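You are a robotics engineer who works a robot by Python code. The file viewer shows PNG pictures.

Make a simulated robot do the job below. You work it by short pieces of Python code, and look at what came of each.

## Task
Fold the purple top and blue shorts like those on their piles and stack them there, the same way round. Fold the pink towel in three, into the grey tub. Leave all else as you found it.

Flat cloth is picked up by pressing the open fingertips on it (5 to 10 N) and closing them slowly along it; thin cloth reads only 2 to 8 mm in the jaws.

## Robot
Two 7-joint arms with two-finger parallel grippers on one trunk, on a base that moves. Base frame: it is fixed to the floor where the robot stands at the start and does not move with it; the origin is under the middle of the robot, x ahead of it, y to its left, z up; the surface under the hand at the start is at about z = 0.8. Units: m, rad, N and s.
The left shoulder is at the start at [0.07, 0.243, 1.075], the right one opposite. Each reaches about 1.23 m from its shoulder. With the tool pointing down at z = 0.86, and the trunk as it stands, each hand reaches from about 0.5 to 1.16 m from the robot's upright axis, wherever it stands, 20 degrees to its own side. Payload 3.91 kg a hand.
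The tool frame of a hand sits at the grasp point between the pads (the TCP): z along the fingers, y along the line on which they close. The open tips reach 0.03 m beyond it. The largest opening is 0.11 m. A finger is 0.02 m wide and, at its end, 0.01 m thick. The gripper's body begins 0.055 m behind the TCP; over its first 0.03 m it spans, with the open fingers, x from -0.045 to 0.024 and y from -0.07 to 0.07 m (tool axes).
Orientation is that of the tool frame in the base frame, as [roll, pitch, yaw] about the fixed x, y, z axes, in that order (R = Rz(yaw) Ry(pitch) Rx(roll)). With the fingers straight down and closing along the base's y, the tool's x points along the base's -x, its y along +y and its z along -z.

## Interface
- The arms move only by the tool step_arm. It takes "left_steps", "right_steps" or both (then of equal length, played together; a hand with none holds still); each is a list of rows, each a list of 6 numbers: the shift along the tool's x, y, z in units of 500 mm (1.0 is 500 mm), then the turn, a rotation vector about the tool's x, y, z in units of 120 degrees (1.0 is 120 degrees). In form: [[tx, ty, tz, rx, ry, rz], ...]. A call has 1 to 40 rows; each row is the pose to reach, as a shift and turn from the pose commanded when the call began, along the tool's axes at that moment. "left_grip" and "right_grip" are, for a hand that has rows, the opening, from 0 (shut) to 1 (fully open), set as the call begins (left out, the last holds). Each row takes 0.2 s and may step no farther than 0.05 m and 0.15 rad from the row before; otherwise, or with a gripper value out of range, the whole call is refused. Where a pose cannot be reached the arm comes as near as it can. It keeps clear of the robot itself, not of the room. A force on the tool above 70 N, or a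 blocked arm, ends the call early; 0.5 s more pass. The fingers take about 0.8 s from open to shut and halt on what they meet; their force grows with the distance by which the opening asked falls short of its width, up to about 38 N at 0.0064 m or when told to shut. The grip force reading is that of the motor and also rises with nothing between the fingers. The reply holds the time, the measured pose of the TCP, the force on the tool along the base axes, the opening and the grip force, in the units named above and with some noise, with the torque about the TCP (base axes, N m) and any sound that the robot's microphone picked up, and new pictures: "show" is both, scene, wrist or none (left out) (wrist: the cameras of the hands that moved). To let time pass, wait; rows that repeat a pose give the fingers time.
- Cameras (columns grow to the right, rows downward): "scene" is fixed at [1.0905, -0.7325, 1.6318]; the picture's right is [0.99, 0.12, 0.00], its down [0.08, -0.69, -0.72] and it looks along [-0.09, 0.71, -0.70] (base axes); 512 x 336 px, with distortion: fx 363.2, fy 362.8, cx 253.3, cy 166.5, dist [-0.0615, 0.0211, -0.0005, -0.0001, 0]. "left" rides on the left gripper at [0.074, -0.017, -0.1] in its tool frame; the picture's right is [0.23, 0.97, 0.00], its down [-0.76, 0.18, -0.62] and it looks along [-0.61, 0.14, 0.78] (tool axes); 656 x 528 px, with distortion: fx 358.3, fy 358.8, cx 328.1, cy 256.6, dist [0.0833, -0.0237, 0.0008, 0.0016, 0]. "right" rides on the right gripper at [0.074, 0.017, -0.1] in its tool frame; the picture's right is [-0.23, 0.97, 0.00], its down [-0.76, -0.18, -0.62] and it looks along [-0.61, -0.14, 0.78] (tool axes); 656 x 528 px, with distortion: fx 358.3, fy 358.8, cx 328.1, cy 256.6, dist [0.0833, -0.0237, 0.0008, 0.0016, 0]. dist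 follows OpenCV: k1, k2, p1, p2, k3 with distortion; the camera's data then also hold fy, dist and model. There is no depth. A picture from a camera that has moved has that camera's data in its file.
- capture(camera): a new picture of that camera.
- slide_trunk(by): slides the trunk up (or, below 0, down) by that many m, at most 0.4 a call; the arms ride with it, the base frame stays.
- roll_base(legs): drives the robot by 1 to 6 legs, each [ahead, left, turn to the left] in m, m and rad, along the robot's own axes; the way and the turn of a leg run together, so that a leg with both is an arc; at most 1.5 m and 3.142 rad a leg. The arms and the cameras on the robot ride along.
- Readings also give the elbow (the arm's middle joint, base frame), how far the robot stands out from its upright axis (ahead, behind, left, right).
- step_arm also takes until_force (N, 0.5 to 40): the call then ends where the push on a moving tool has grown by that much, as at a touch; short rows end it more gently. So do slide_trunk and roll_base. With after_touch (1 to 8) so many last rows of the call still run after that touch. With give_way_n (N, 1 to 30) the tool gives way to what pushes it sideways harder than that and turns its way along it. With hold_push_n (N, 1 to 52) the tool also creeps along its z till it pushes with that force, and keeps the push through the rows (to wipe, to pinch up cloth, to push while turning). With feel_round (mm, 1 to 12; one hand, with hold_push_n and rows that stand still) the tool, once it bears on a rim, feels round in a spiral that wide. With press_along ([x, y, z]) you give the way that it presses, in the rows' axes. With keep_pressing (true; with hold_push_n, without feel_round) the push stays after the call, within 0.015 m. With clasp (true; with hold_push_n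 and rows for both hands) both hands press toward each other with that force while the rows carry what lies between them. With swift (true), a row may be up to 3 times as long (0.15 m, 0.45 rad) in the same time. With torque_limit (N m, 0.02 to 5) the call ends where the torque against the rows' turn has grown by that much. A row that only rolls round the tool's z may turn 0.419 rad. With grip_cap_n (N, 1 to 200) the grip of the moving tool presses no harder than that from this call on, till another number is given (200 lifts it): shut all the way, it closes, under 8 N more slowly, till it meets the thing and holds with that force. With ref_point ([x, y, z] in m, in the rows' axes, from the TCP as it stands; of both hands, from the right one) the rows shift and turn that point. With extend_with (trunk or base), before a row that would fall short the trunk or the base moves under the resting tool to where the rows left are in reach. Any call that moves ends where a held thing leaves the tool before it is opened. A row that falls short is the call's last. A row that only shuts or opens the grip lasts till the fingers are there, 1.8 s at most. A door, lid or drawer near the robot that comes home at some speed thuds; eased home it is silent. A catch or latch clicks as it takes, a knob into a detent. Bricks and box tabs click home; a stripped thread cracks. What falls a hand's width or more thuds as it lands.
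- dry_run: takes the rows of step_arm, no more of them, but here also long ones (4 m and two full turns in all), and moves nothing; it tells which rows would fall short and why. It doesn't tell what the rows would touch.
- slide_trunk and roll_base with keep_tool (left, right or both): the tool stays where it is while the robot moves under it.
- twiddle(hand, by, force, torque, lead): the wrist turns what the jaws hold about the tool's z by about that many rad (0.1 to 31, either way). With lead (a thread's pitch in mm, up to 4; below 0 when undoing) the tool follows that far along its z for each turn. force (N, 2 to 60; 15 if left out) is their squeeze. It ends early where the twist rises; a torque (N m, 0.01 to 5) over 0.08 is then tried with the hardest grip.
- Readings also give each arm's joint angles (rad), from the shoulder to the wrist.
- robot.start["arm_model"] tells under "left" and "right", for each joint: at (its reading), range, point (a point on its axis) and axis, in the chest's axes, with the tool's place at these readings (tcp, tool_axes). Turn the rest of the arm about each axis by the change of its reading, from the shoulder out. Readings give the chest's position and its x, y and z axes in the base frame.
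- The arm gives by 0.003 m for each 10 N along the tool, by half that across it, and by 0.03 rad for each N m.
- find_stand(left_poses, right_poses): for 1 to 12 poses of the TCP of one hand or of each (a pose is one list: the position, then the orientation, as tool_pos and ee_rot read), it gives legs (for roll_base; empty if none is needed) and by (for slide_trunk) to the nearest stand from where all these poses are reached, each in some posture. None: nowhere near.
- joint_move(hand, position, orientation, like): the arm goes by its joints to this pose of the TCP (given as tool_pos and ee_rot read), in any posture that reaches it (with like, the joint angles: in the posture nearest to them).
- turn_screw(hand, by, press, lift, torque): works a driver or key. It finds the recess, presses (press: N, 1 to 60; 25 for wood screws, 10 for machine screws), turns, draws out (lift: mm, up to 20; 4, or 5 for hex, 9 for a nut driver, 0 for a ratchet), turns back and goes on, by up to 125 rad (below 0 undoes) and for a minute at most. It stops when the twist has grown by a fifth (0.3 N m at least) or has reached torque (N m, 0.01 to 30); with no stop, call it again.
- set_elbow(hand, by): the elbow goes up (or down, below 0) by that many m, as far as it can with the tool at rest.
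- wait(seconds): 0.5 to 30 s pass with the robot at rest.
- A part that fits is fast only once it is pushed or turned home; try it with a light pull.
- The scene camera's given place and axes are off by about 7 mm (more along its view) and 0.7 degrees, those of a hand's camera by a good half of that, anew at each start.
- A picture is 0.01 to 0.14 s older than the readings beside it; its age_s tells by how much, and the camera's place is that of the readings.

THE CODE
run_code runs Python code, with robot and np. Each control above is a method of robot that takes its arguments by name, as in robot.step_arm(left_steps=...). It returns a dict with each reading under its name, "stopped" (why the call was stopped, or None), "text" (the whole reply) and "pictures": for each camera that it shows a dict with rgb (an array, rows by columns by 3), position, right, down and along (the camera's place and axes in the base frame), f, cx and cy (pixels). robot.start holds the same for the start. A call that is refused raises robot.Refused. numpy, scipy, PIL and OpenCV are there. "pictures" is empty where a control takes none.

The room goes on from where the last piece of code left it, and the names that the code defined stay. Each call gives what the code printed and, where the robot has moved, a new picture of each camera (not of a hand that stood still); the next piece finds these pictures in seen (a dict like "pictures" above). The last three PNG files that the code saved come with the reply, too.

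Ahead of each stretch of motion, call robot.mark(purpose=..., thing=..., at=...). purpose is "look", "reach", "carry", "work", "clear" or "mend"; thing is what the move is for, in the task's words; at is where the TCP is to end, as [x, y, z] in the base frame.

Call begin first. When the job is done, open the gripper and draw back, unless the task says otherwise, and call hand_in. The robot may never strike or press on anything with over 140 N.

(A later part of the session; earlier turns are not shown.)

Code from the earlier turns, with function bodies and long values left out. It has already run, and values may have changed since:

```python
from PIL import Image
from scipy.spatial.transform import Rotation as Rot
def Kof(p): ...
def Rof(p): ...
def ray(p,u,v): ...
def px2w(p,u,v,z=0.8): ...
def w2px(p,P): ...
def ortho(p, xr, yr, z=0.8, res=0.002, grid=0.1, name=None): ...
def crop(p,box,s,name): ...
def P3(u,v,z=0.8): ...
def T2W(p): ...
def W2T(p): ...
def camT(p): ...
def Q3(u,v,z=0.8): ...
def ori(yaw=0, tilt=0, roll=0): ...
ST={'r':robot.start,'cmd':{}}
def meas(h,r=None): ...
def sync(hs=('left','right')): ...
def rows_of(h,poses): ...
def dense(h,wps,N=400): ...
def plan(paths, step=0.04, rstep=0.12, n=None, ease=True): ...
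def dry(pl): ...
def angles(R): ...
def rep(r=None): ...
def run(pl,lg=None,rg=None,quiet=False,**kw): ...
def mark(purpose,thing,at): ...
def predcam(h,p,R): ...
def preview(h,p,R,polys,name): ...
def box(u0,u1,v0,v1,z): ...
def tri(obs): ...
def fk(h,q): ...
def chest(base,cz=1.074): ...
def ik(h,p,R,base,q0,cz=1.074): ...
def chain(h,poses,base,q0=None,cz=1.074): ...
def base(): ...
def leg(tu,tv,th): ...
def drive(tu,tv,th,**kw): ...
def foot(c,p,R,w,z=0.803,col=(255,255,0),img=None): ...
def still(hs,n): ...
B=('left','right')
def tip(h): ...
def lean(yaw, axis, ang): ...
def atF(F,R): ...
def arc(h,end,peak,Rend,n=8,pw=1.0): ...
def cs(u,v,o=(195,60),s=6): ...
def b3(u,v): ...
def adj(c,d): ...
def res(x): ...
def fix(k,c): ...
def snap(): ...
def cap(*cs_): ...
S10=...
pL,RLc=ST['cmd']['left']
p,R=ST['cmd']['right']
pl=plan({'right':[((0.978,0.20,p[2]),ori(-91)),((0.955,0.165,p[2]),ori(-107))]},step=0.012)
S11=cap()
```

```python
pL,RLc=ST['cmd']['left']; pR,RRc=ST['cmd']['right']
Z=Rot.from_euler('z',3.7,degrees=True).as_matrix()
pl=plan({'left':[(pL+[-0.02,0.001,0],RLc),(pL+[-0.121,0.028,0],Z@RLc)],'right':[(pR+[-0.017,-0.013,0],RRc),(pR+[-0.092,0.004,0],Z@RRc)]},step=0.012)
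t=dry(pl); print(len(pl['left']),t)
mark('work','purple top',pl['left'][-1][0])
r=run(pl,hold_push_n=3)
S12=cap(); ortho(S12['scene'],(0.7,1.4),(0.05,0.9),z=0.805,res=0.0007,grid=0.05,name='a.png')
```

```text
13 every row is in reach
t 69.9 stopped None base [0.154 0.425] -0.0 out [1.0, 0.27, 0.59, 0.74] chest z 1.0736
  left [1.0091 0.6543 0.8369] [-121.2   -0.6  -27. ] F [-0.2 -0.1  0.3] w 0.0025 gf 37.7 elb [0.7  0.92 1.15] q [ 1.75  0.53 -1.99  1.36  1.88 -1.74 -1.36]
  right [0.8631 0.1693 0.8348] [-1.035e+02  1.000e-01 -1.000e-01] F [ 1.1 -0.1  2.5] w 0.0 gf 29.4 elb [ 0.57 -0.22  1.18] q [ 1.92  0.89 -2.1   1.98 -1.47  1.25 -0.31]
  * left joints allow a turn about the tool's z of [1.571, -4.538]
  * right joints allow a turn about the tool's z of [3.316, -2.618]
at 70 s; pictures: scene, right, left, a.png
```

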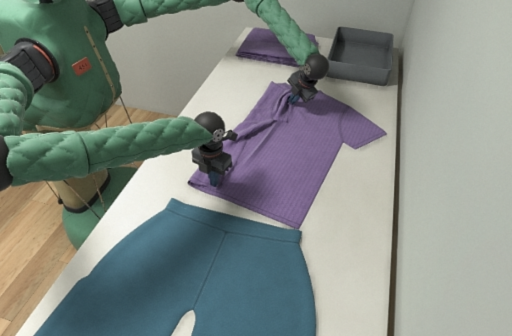

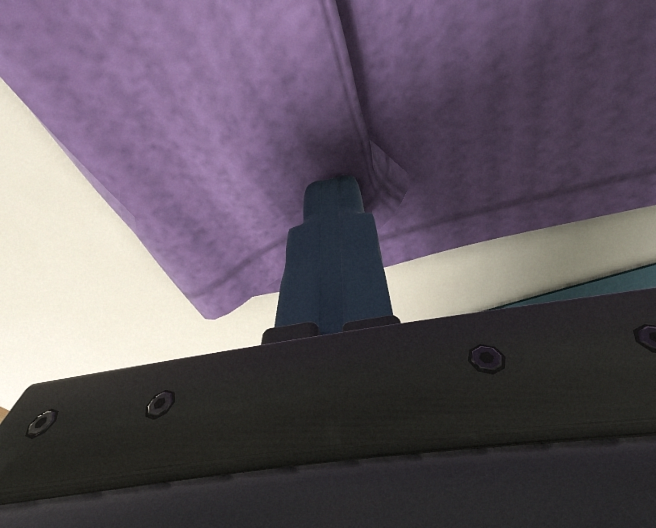

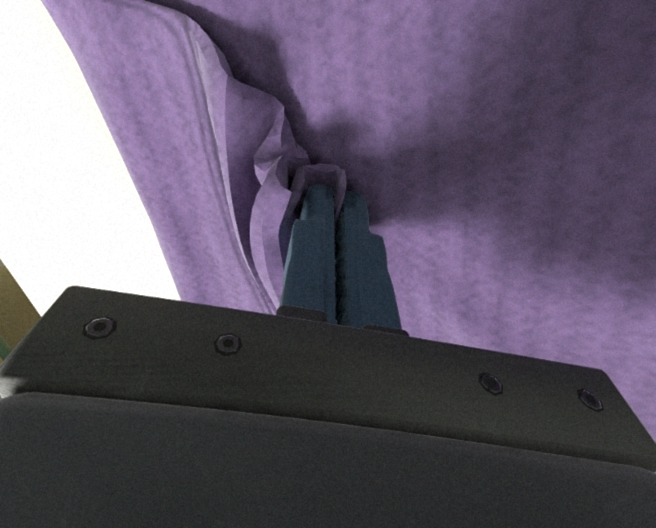

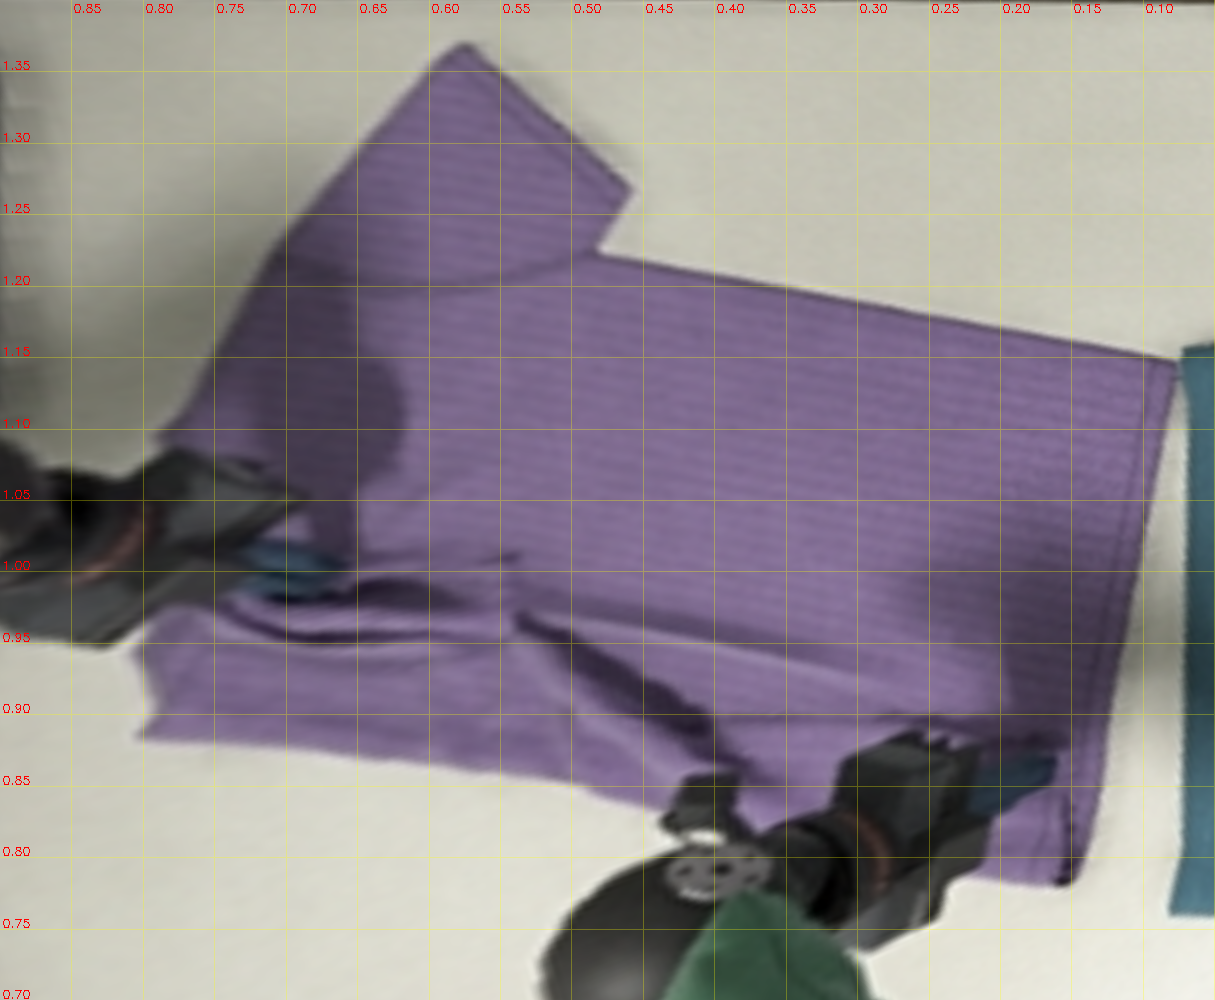

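```python
ax=(0.66,0.75,0)
pl=plan({'left':[atF((1.0,0.655,0.87),lean(-122,ax,22)),atF((1.015,0.64,0.94),lean(-125,ax,18)),atF((1.058,0.612,0.885),lean(-130,ax,25)),atF((1.076,0.602,0.824),lean(-131,ax,33))]},step=0.025)
t=dry(pl); print(len(pl['left']),t)
if 'fall short' not in t:
    mark('mend','purple top',pl['left'][-1][0])
    r=run(pl)
    S13=cap(); ortho(S13['scene'],(0.7,1.4),(0.05,0.9),z=0.805,res=0.0007,grid=0.05,name='a.png'); crop(S13['scene'],(175,50,395,240),6,'b.png')
```

```text
14 every row is in reach
t 73.1 stopped None base [0.154 0.425] -0.0 out [1.08, 0.27, 0.46, 0.74] chest z 1.0742
  left [1.0888 0.5912 0.8493] [-131.     0.   -33.1] F [-0.4 -0.3  0.3] w 0.0025 gf 38.3 elb [0.75 0.79 1.13] q [ 1.71  0.29 -2.    1.    1.85 -1.89 -1.64]
  right [0.8631 0.1694 0.8347] [-1.035e+02  1.000e-01 -2.000e-01] F [0.4 0.1 2.7] w 0.0 gf 29.3 elb [ 0.57 -0.22  1.18] q [ 1.92  0.89 -2.1   1.99 -1.47  1.25 -0.31]
  * left joints allow a turn about the tool's z of [1.222, -4.712]
at 73 s; pictures: scene, left, a.png, b.png
```

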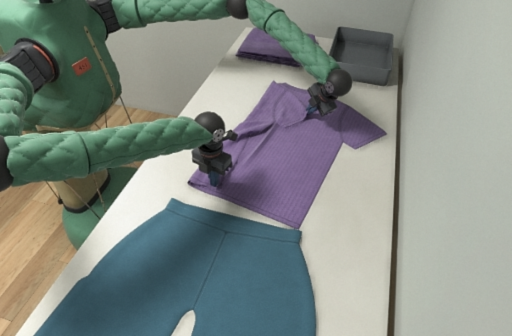

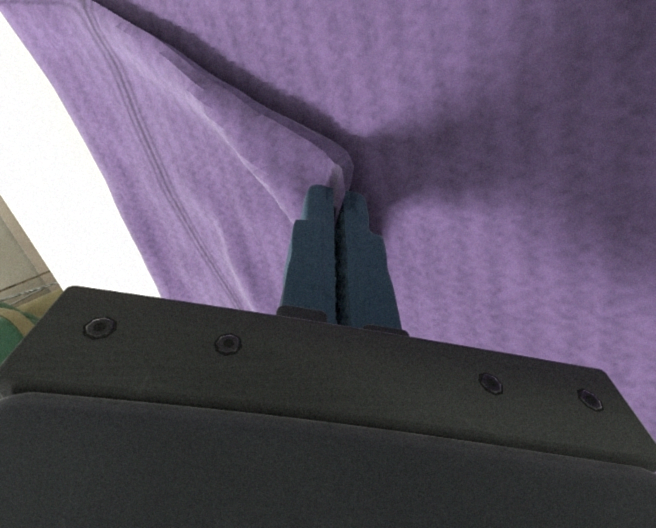

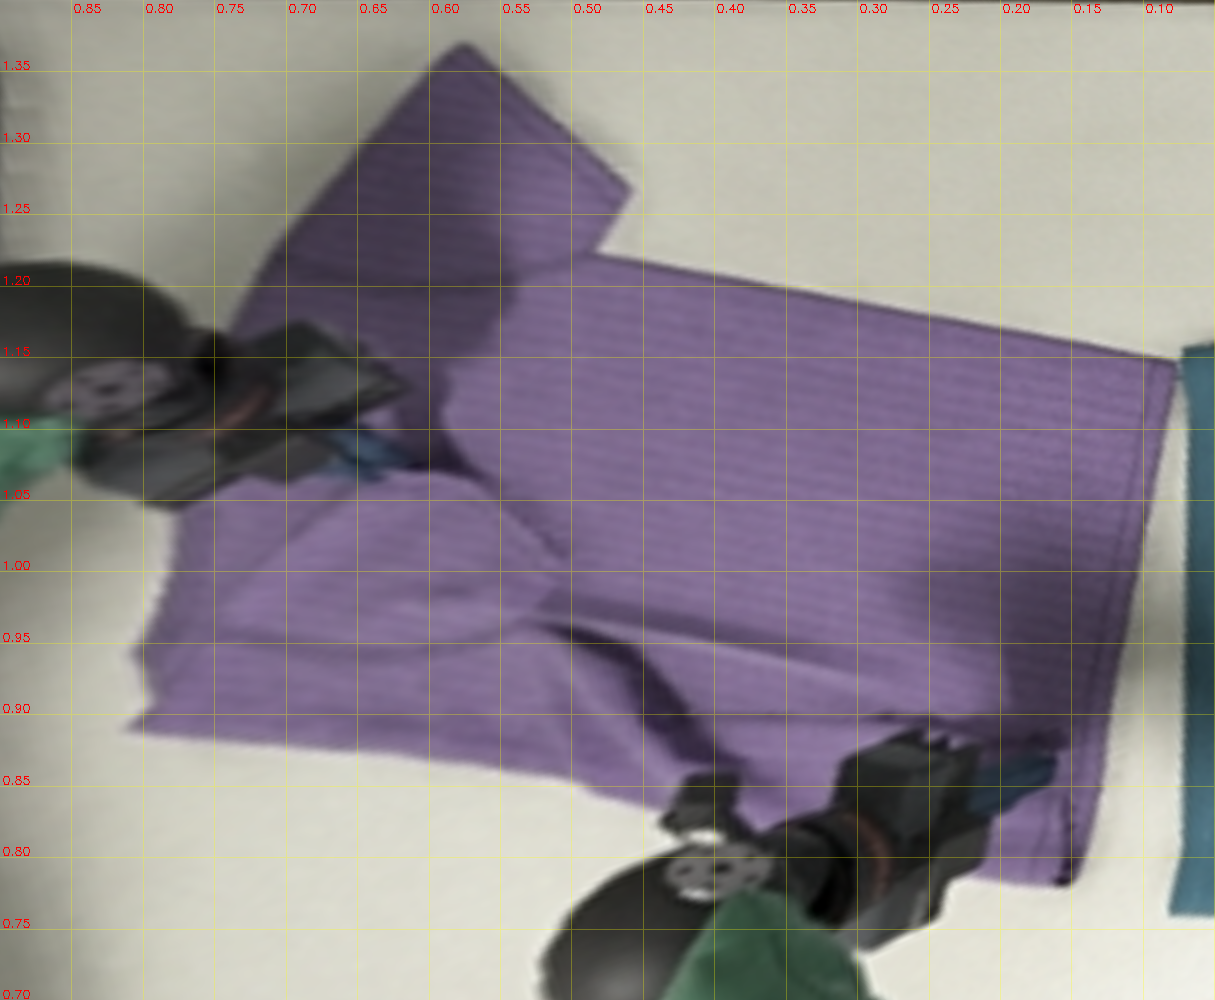

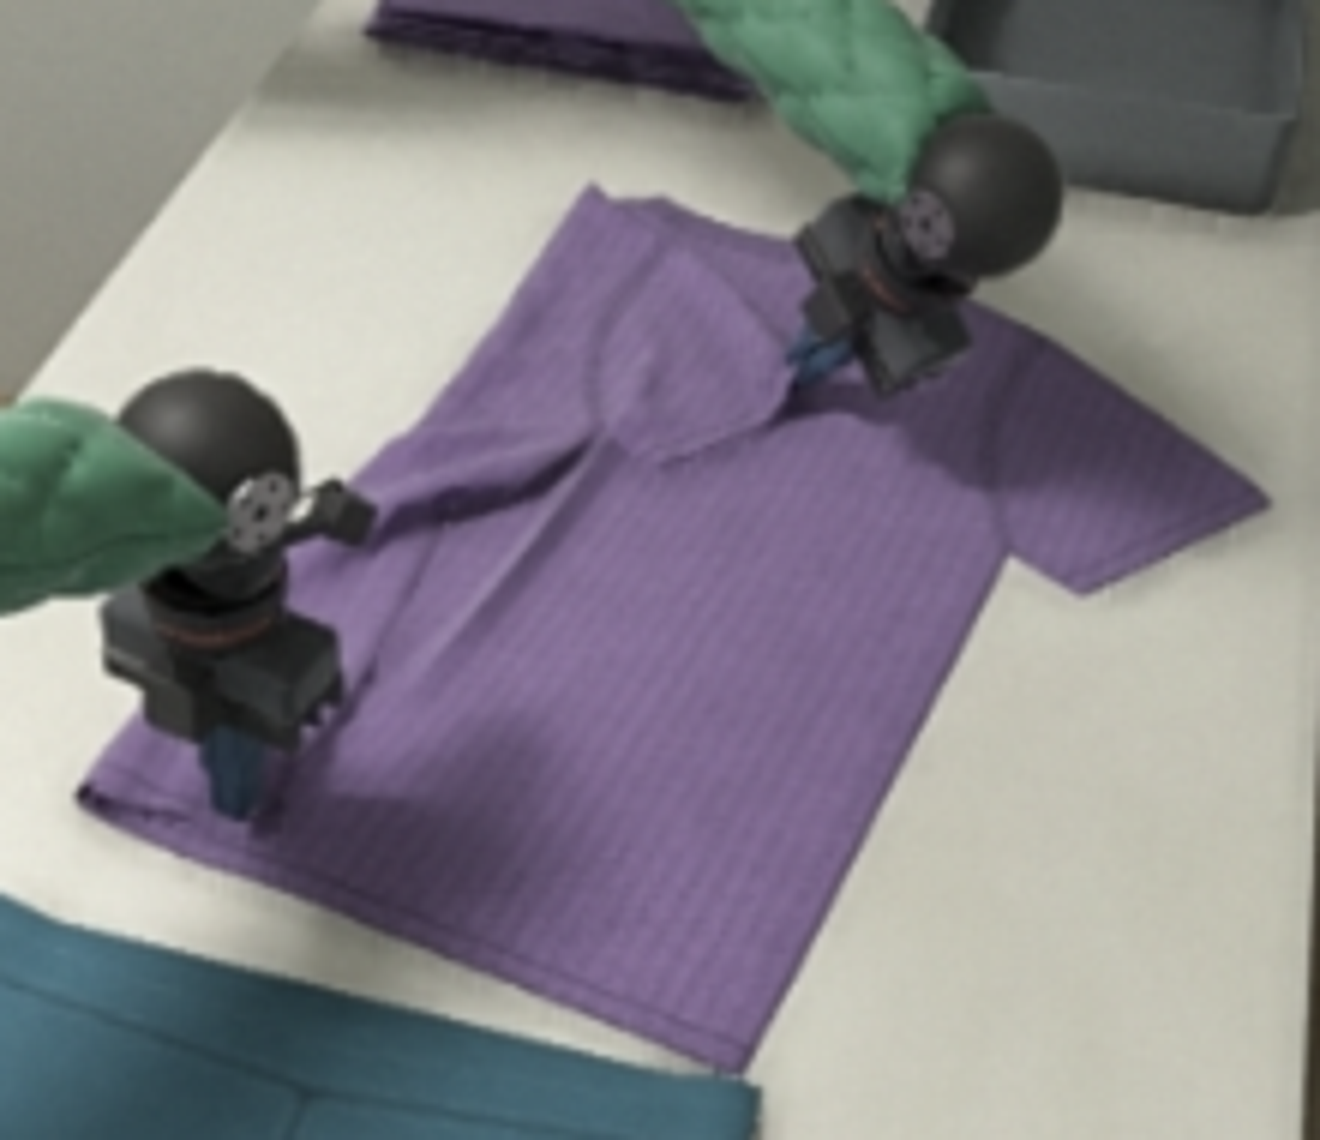

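```python
pL,RLc=ST['cmd']['left']; pR,RRc=ST['cmd']['right']
mark('clear','purple top',(1.22,0.60,0.91))
a={'left':[(pL+[0.001,-0.001,0.002],RLc),(pL+[0.005,-0.004,0.006],RLc),(pL+[0.016,-0.012,0.014],RLc)],'right':[(pR+[0,0,0.004],RRc),(pR+[0,0,0.015],RRc),(pR+[0.003,0,0.03],RRc)]}
keep=dict(ST['cmd']); ST['cmd'].update({h:a[h][-1] for h in B})
b=plan({'left':[((1.15,0.575,0.895),lean(-118,ax,20)),((1.225,0.60,0.905),ori(-95))],'right':[((0.93,0.155,0.895),ori(-102)),((1.035,0.125,0.90),ori(-100.6))]},step=0.035)
ST['cmd'].update(keep)
pl={h:a[h]+b[h] for h in B}
t=dry(pl); print(len(pl['left']),t)
if 'fall short' not in t:
    r=run(pl,lg=0.29,rg=0.29,quiet=True)
    mark('reach','purple top',(1.34,0.575,0.83))
    r=drive(0.24,0.40,0)
    S14=cap(); ortho(S14['scene'],(0.7,1.45),(0.0,0.9),z=0.805,res=0.00075,grid=0.05,name='a.png')
```

```text
13 every row is in reach
t 78.1 stopped None base [0.238 0.401] 0.3 out [1.13, 0.27, 0.45, 0.69] chest z 1.0744
  left [1.3122 0.5758 0.9066] [-95.1   0.1  -0.1] F [-0.2 -0.   0.4] w 0.0315 gf 0.1 elb [0.83 0.76 1.14] q [ 1.71  0.28 -1.87  0.76  1.85 -1.48 -1.22]
  right [1.1218 0.1007 0.9006] [-1.005e+02 -0.000e+00  1.000e-01] F [0.2 0.3 0.2] w 0.0321 gf 0.1 elb [ 0.71 -0.19  1.2 ] q [ 1.9   0.75 -2.03  1.53 -1.33  1.35 -0.68]
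at 78 s; pictures: scene, right, left, a.png
```

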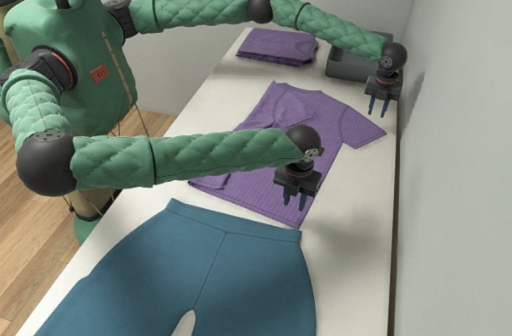

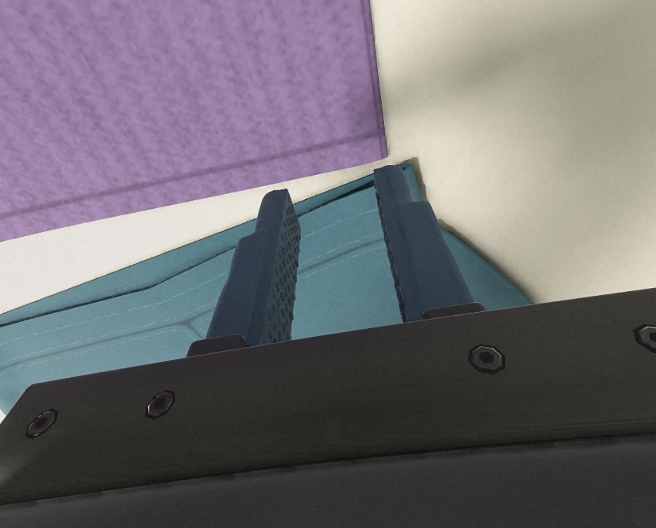

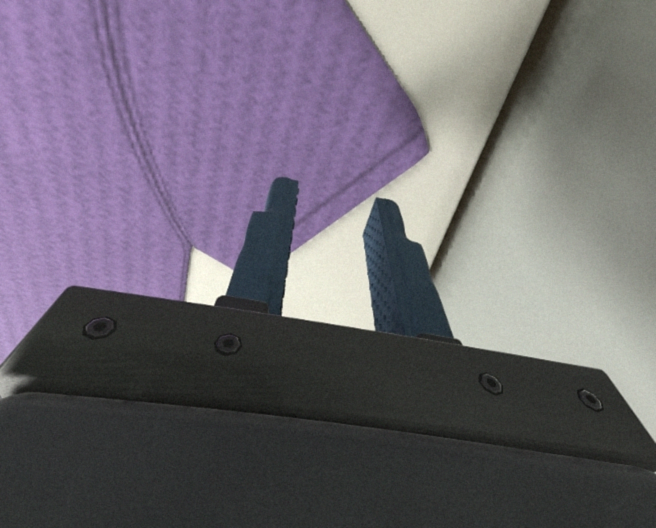

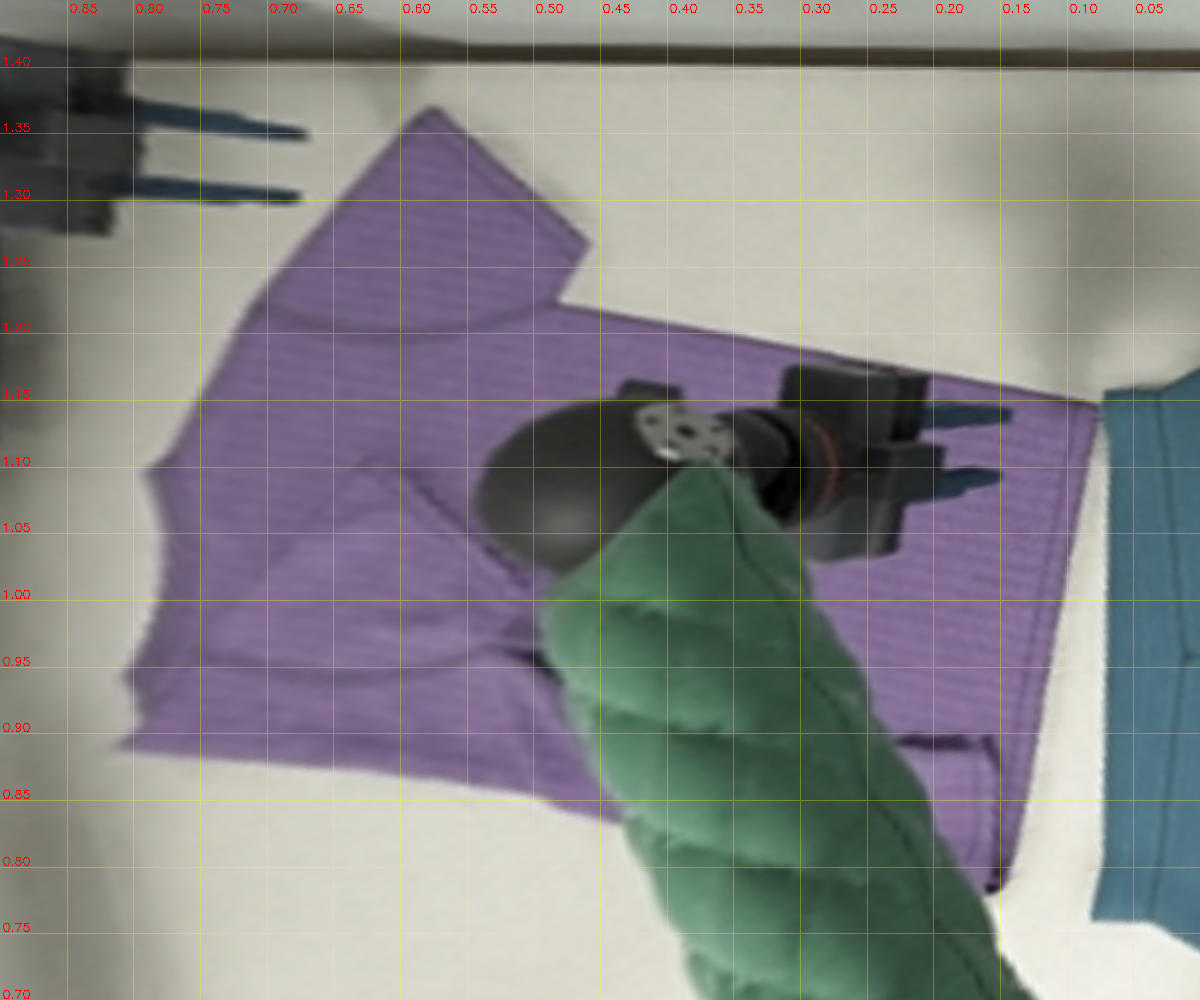

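```python
tipF=px2w(S14['left'],430,151,0.804); hemF=px2w(S14['right'],388,157,0.804); print(tipF,hemF, px2w(S14['left'],550,0,0.8),px2w(S14['left'],432,272,0.8))
n=np.array([0.983,-0.184,0]); e=np.array([0.184,0.983,0]); 
gL=tipF-0.031*np.array([1,0.0,0]); gR=hemF-0.023*n+0.019*e
gL[2]=gR[2]=0.834
print(gL,gR)
a=foot(S14['left'],gL,ori(-95),0.032); b=foot(S14['right'],gR,ori(-100.6),0.032)
Image.fromarray(np.vstack([a[40:280,200:560],b[20:260,200:560]])).resize((1080,1440),Image.BICUBIC).save('a.png')
```

```text
[1.37141114 0.57771069 0.804     ] [1.14789038 0.07954039 0.804     ] [1.4034634  0.65145567 0.8       ] [1.40463066 0.48429983 0.8       ]
[1.34041114 0.57771069 0.834     ] [1.12877738 0.10244939 0.834     ]
at 78 s; pictures: a.png
```

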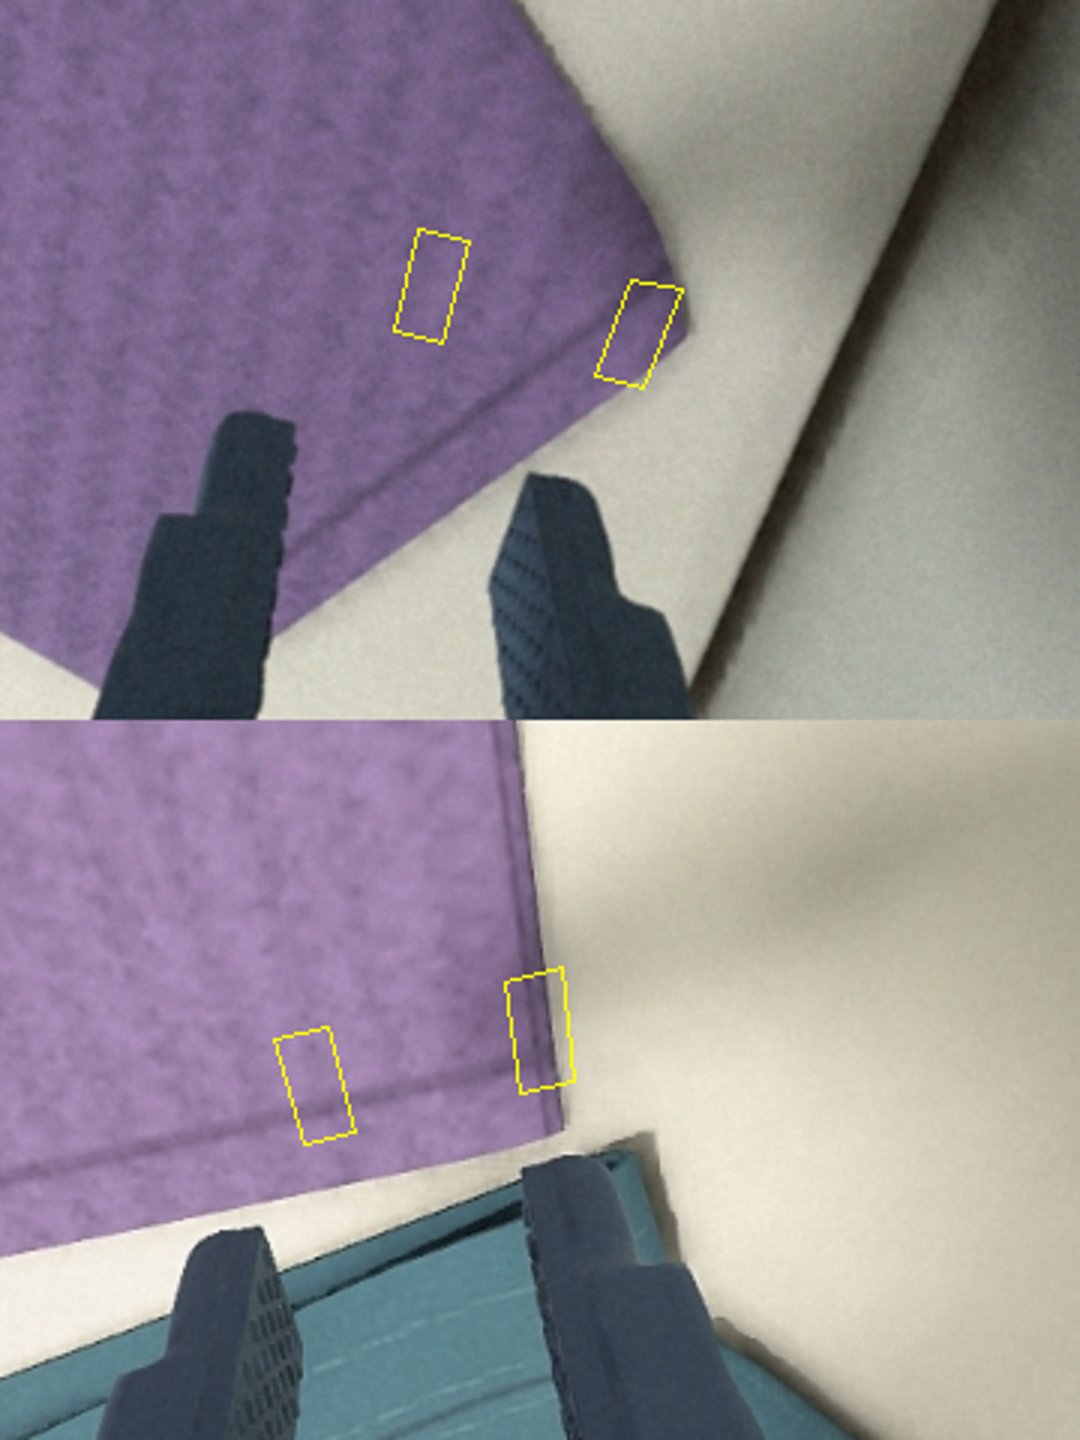

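```python
def pinch(targets,zc=0.8345,F=7,rows=5):
    hs=list(targets)
    pl=plan({h:[((p[0],p[1],max(zc+0.018,0)),R),((p[0],p[1],zc),R)] for h,(p,R) in targets.items()},step=0.025)
    t=dry(pl)
    if 'fall short' in t: print(t); return
    r=run(pl,quiet=True)
    if r['stopped']: rep(); return
    r=run(still(hs,rows),hold_push_n=F,quiet=True)
    print({h:(meas(h)[0].round(4),r[h+'_contact_force']) for h in hs})
    if min(r[h+'_contact_force'][2] for h in hs)<4.5:
        r=run(still(hs,3),hold_push_n=F,quiet=True); print({h:(meas(h)[0].round(4),r[h+'_contact_force']) for h in hs})
    g={('lg' if h=='left' else 'rg'):0 for h in hs}
    return run(still(hs,3),hold_push_n=F,grip_cap_n=7.5,**g)
r=pinch({'left':(gL,ori(-95)),'right':(gR,ori(-100.6))})
S15=cap(); ortho(S15['scene'],(0.7,1.45),(0.0,0.9),z=0.805,res=0.00075,grid=0.05,name='a.png')
```

```text
{'left': (array([1.3399, 0.5775, 0.8321]), [-0.1, 1.2, 6.7]), 'right': (array([1.129 , 0.1024, 0.832 ]), [0.8, -0.5, 8.6])}
t 84.2 stopped None base [0.238 0.401] 0.3 out [1.16, 0.27, 0.39, 0.68] chest z 1.0744
  left [1.3402 0.5773 0.8322] [-95.    0.1  -0.2] F [-0.6 -0.3  6.7] w 0.0 gf 23.4 elb [0.85 0.7  1.08] q [ 1.6   0.18 -1.83  0.52  1.81 -1.46 -1.34]
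  right [1.129  0.103  0.8322] [-100.7   -0.    -0.2] F [ 0.7 -0.1  7.2] w 0.0029 gf 10.5 elb [ 0.73 -0.18  1.16] q [ 1.82  0.74 -2.03  1.5  -1.37  1.29 -0.68]
  * left_mean force [-0.67, -0.18, 7.04]
  * right_mean force [0.59, 0.62, 7.15]
  * left joints allow a turn about the tool's z of [1.571, -4.363]
  * right joints allow a turn about the tool's z of [3.84, -2.269]
at 84 s; pictures: scene, right, left, a.png
```

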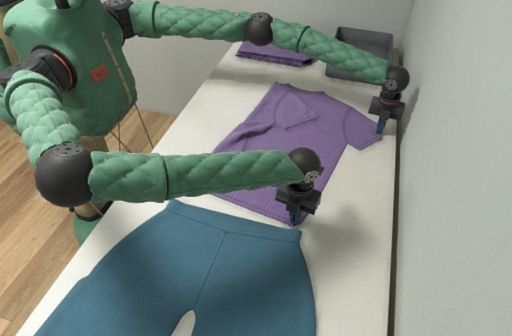

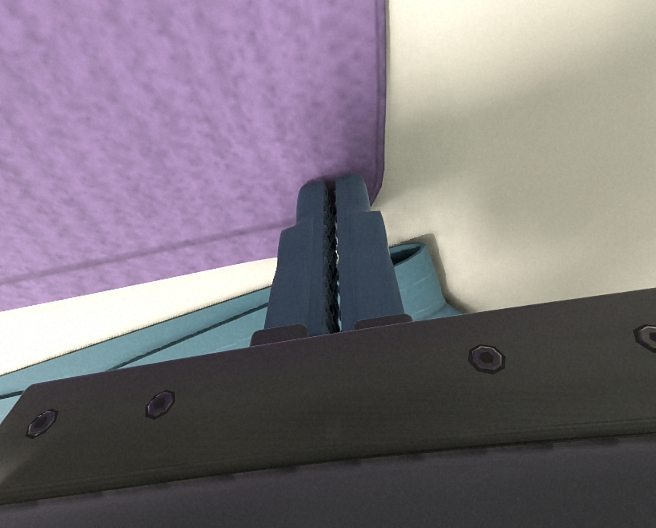

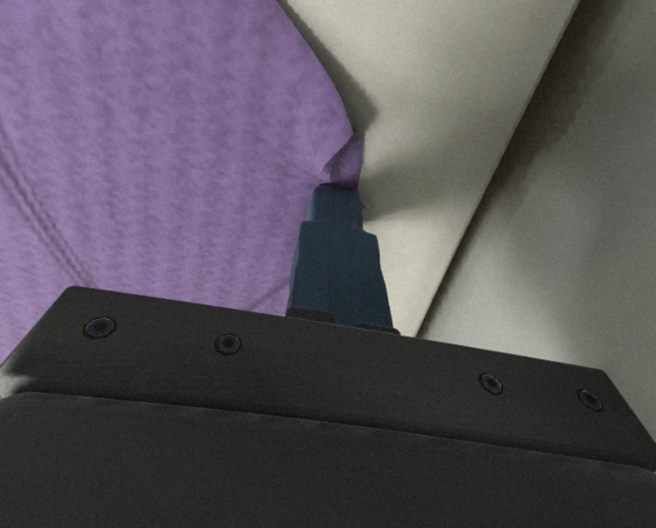

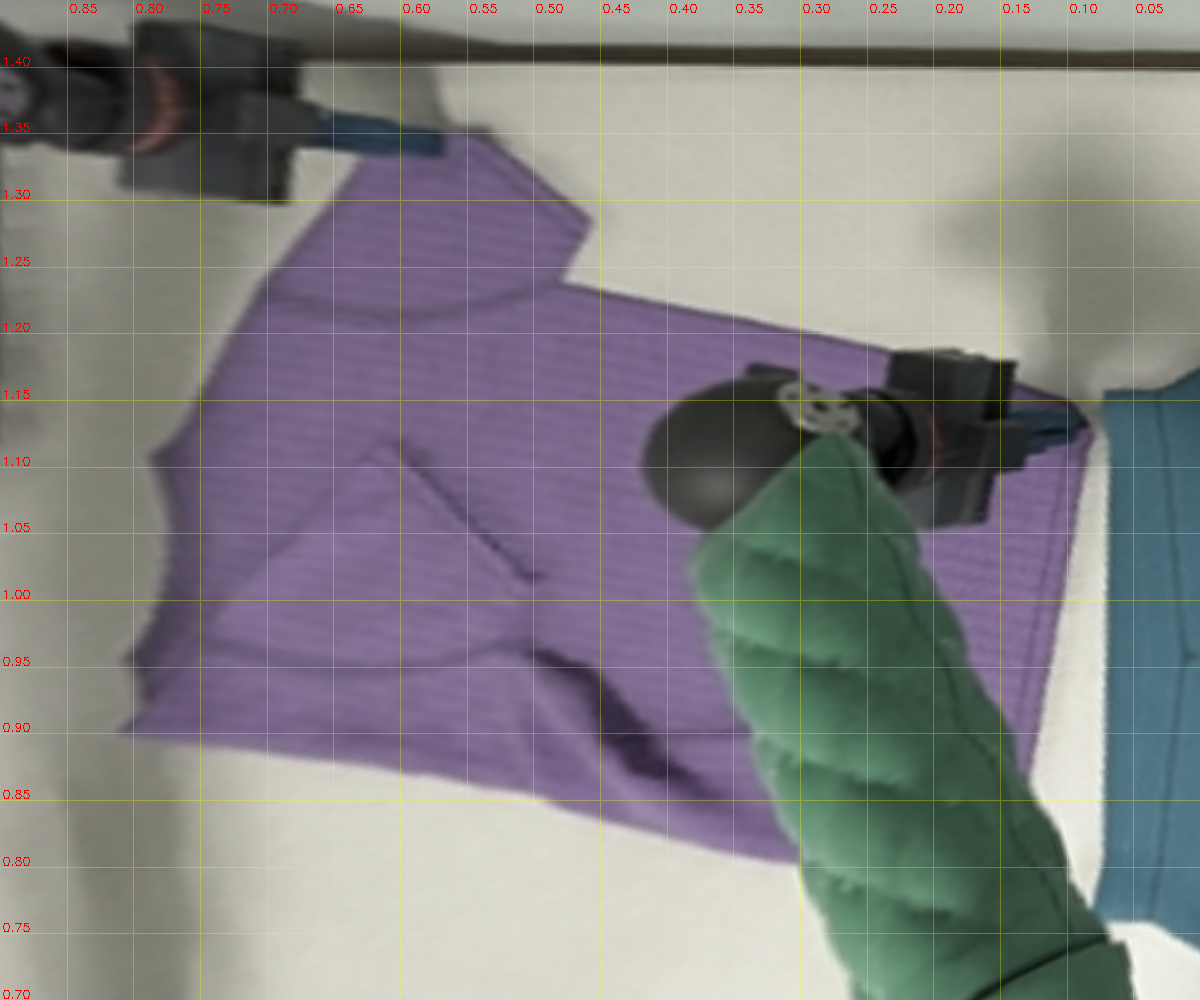

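```python
mark('work','purple top',(0.92,0.63,0.85))
pl=plan({'left':[(ST['cmd']['left'][0]+[-0.008,0.001,0.03],ori(-95,0,3))],'right':[(ST['cmd']['right'][0]+[-0.005,0.001,0.018],ori(-100.6,0,3))]},step=0.015)
r=run(pl,lg=0,rg=0,grip_cap_n=200)
S16=cap(); crop(S16['scene'],(300,80,420,170),9,'a.png')
```

```text
t 85.6 stopped None base [0.238 0.401] 0.3 out [1.15, 0.27, 0.43, 0.69] chest z 1.0744
  left [1.3327 0.5782 0.8591] [-95.   -0.3   2.9] F [-0.4 -0.1  0.3] w 0.0 gf 22.9 elb [0.84 0.75 1.1 ] q [ 1.64  0.26 -1.82  0.69  1.77 -1.42 -1.24]
  right [1.1236 0.1038 0.8471] [-100.5   -0.     3.2] F [0.2 0.6 0.1] w 0.002 gf 38.1 elb [ 0.72 -0.19  1.17] q [ 1.84  0.76 -2.03  1.56 -1.42  1.27 -0.64]
  * left joints allow a turn about the tool's z of [1.571, -4.363]
  * right joints allow a turn about the tool's z of [3.665, -2.269]
at 86 s; pictures: scene, right, left, a.png
```

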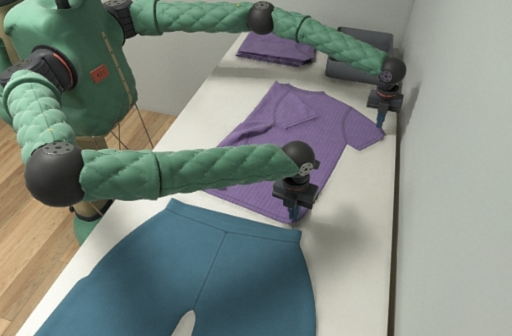

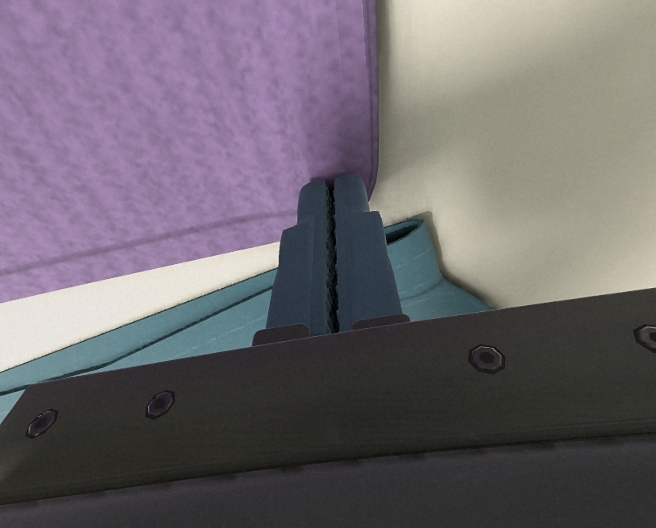

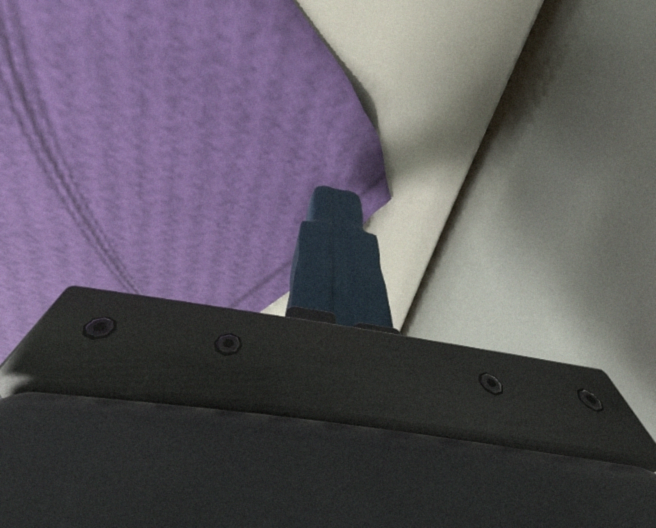

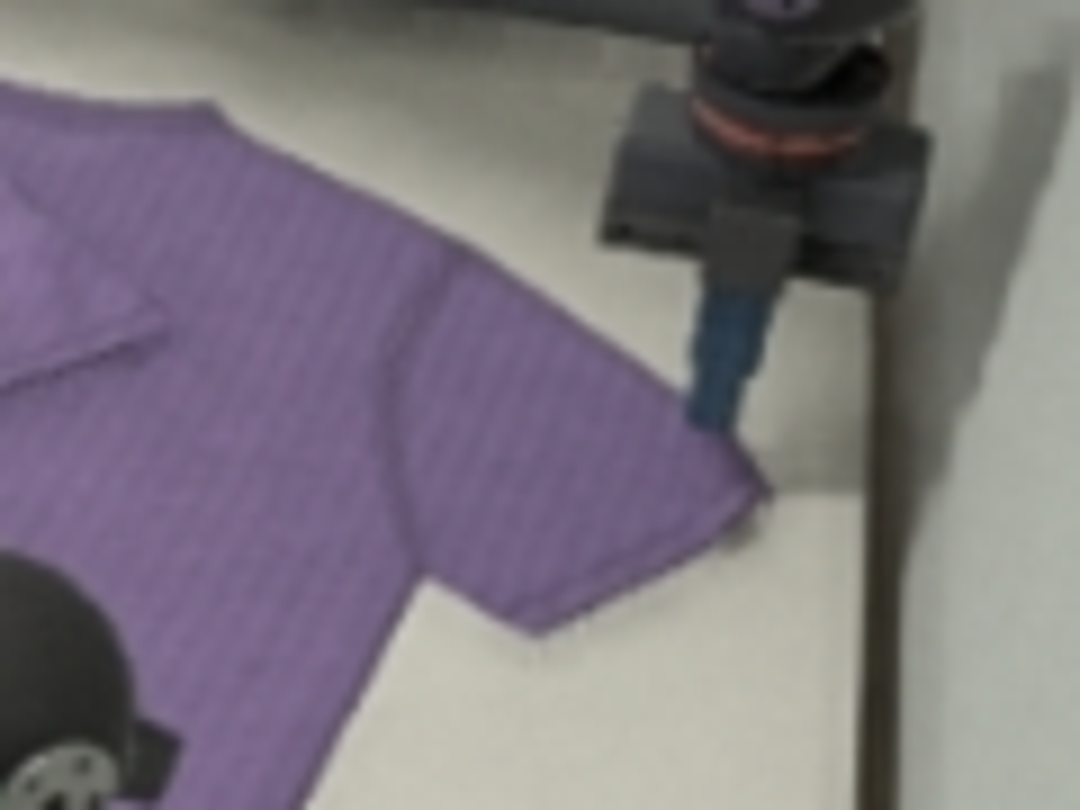

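```python
t1=tri([(S16['left'],390,200),(S16['scene'],300+770/9-.5,80+490/9-.5)]); print(t1, px2w(S16['left'],390,200,0.804))
gL=np.array([1.333,0.579,0.834])
a=foot(S16['left'],gL,ori(-95),0.046); Image.fromarray(a[40:330,200:560]).resize((1080,870),Image.BICUBIC).save('a.png')
```

```text
(array([1.36641011, 0.57082782, 0.80559132]), [0.0008, 0.0008]) [1.36778007 0.56990101 0.804     ]
at 86 s; pictures: a.png
```

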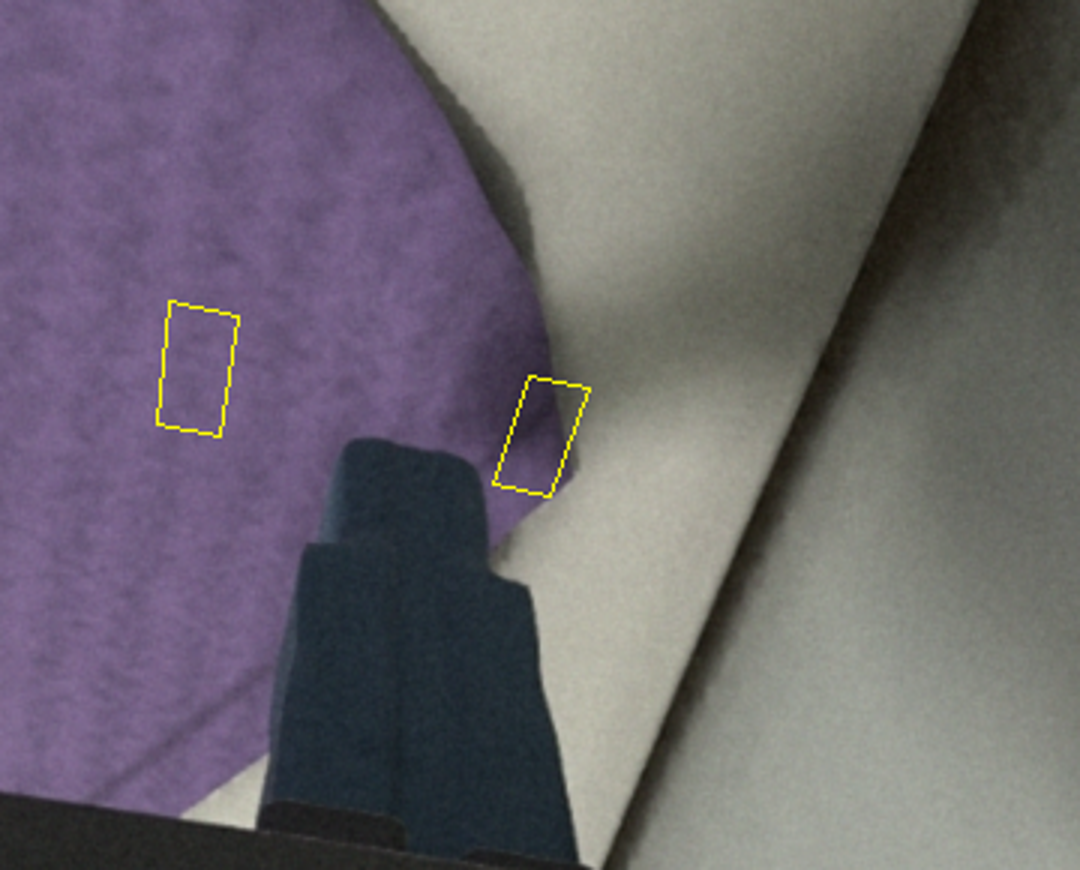

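```python
mark('mend','purple top',(1.331,0.574,0.832))
r=run({'left':[(np.array([1.331,0.575,0.858]),ori(-95))]*2},lg=0.42,quiet=True)
r=pinch({'left':((1.331,0.574),ori(-95))})
S17=cap(); ortho(S17['scene'],(0.7,1.45),(0.0,0.9),z=0.805,res=0.00075,grid=0.05,name='a.png')
```

```text
{'left': (array([1.3306, 0.5741, 0.8322]), [-0.3, -0.9, 6.8])}
t 92.8 stopped None base [0.238 0.401] 0.3 out [1.15, 0.27, 0.41, 0.69] chest z 1.0744
  left [1.3307 0.5742 0.8322] [-94.9  -0.    0. ] F [-0.7 -0.6  6.8] w 0.0046 gf 10.7 elb [0.84 0.73 1.08] q [ 1.6   0.22 -1.8   0.61  1.77 -1.45 -1.28]
  right [1.1237 0.1036 0.8472] [-100.5   -0.     3.2] F [0.2 0.5 0.5] w 0.002 gf 37.9 elb [ 0.72 -0.19  1.17] q [ 1.84  0.76 -2.03  1.56 -1.42  1.27 -0.64]
  * left_mean force [-0.92, -0.24, 6.86]
  * right_mean force [0.14, 0.47, 0.38]
  * left joints allow a turn about the tool's z of [1.571, -4.363]
at 93 s; pictures: scene, left, a.png
```

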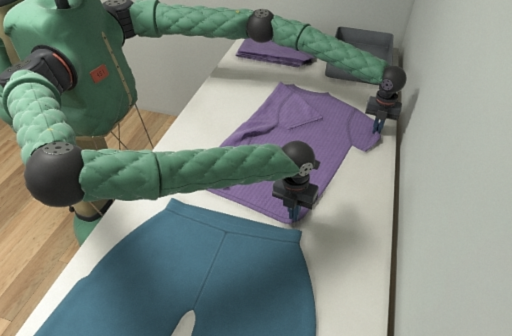

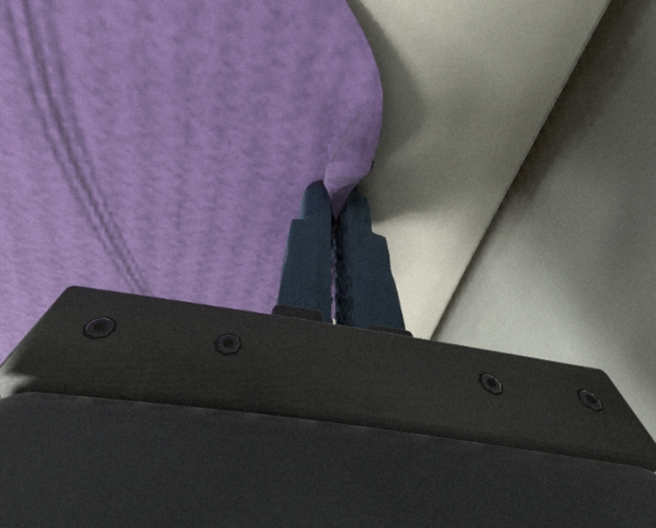

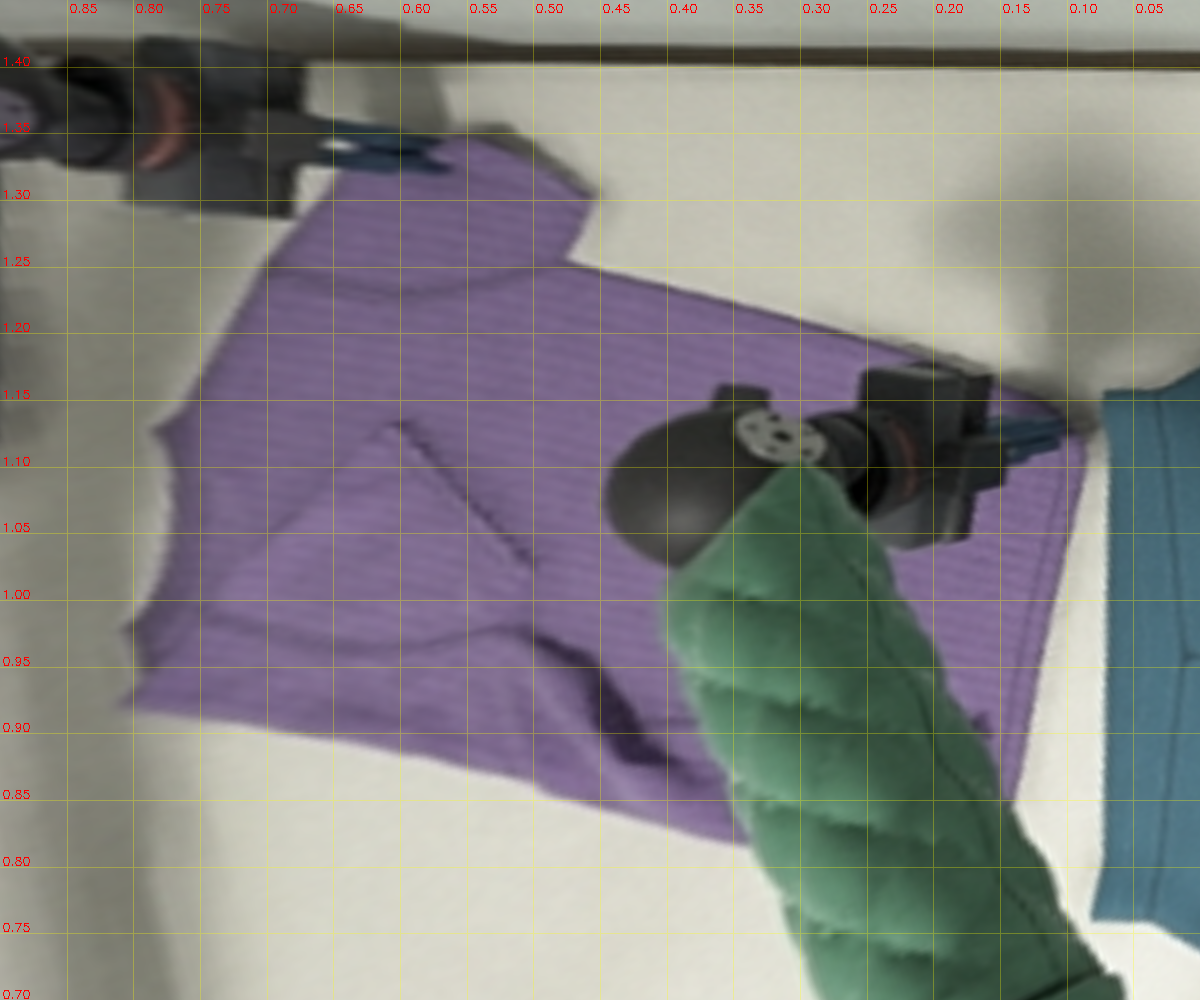

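```python
e=np.array([0.229,0.973,0]); n=np.array([0.973,-0.229,0])
pl=plan({'left':arc('left',(1.0,0.651,0.830),0.137,lean(-111,e,-47),pw=1.3),'right':arc('right',(0.986,0.137,0.822),0.045,lean(-105,e,-47))},step=0.028,rstep=0.09)
t=dry(pl); print(len(pl['left']),t)
if 'fall short' not in t:
    mark('work','purple top',pl['left'][-1][0])
    r=run(pl,lg=0,rg=0,grip_cap_n=200)
    S18=cap(); ortho(S18['scene'],(0.7,1.35),(0.0,0.9),z=0.807,res=0.00075,grid=0.05,name='a.png'); crop(S18['scene'],(175,50,395,240),6,'b.png')
```

```text
20 every row is in reach
t 98.0 stopped None base [0.238 0.401] 0.3 out [0.77, 0.27, 0.79, 0.75] chest z 1.0738
  left [0.9789 0.6563 0.8458] [-114.5   -8.2   46.7] F [-0.1 -0.1  0.1] w 0.0036 gf 37.8 elb [0.59 1.11 1.09] q [ 1.68  1.09 -1.91  2.2   0.67 -0.92 -0.47]
  right [0.9653 0.1411 0.8391] [-105.8   -2.2   47.1] F [ 0.4  1.1 -0.4] w 0.002 gf 38.1 elb [ 0.65 -0.26  1.16] q [ 1.89  0.93 -2.17  2.24 -2.52  1.25  0.28]
  * left joints allow a turn about the tool's z of [2.967, -5.061]
  * right joints allow a turn about the tool's z of [3.491, -3.491]
at 98 s; pictures: scene, right, left, a.png, b.png
```

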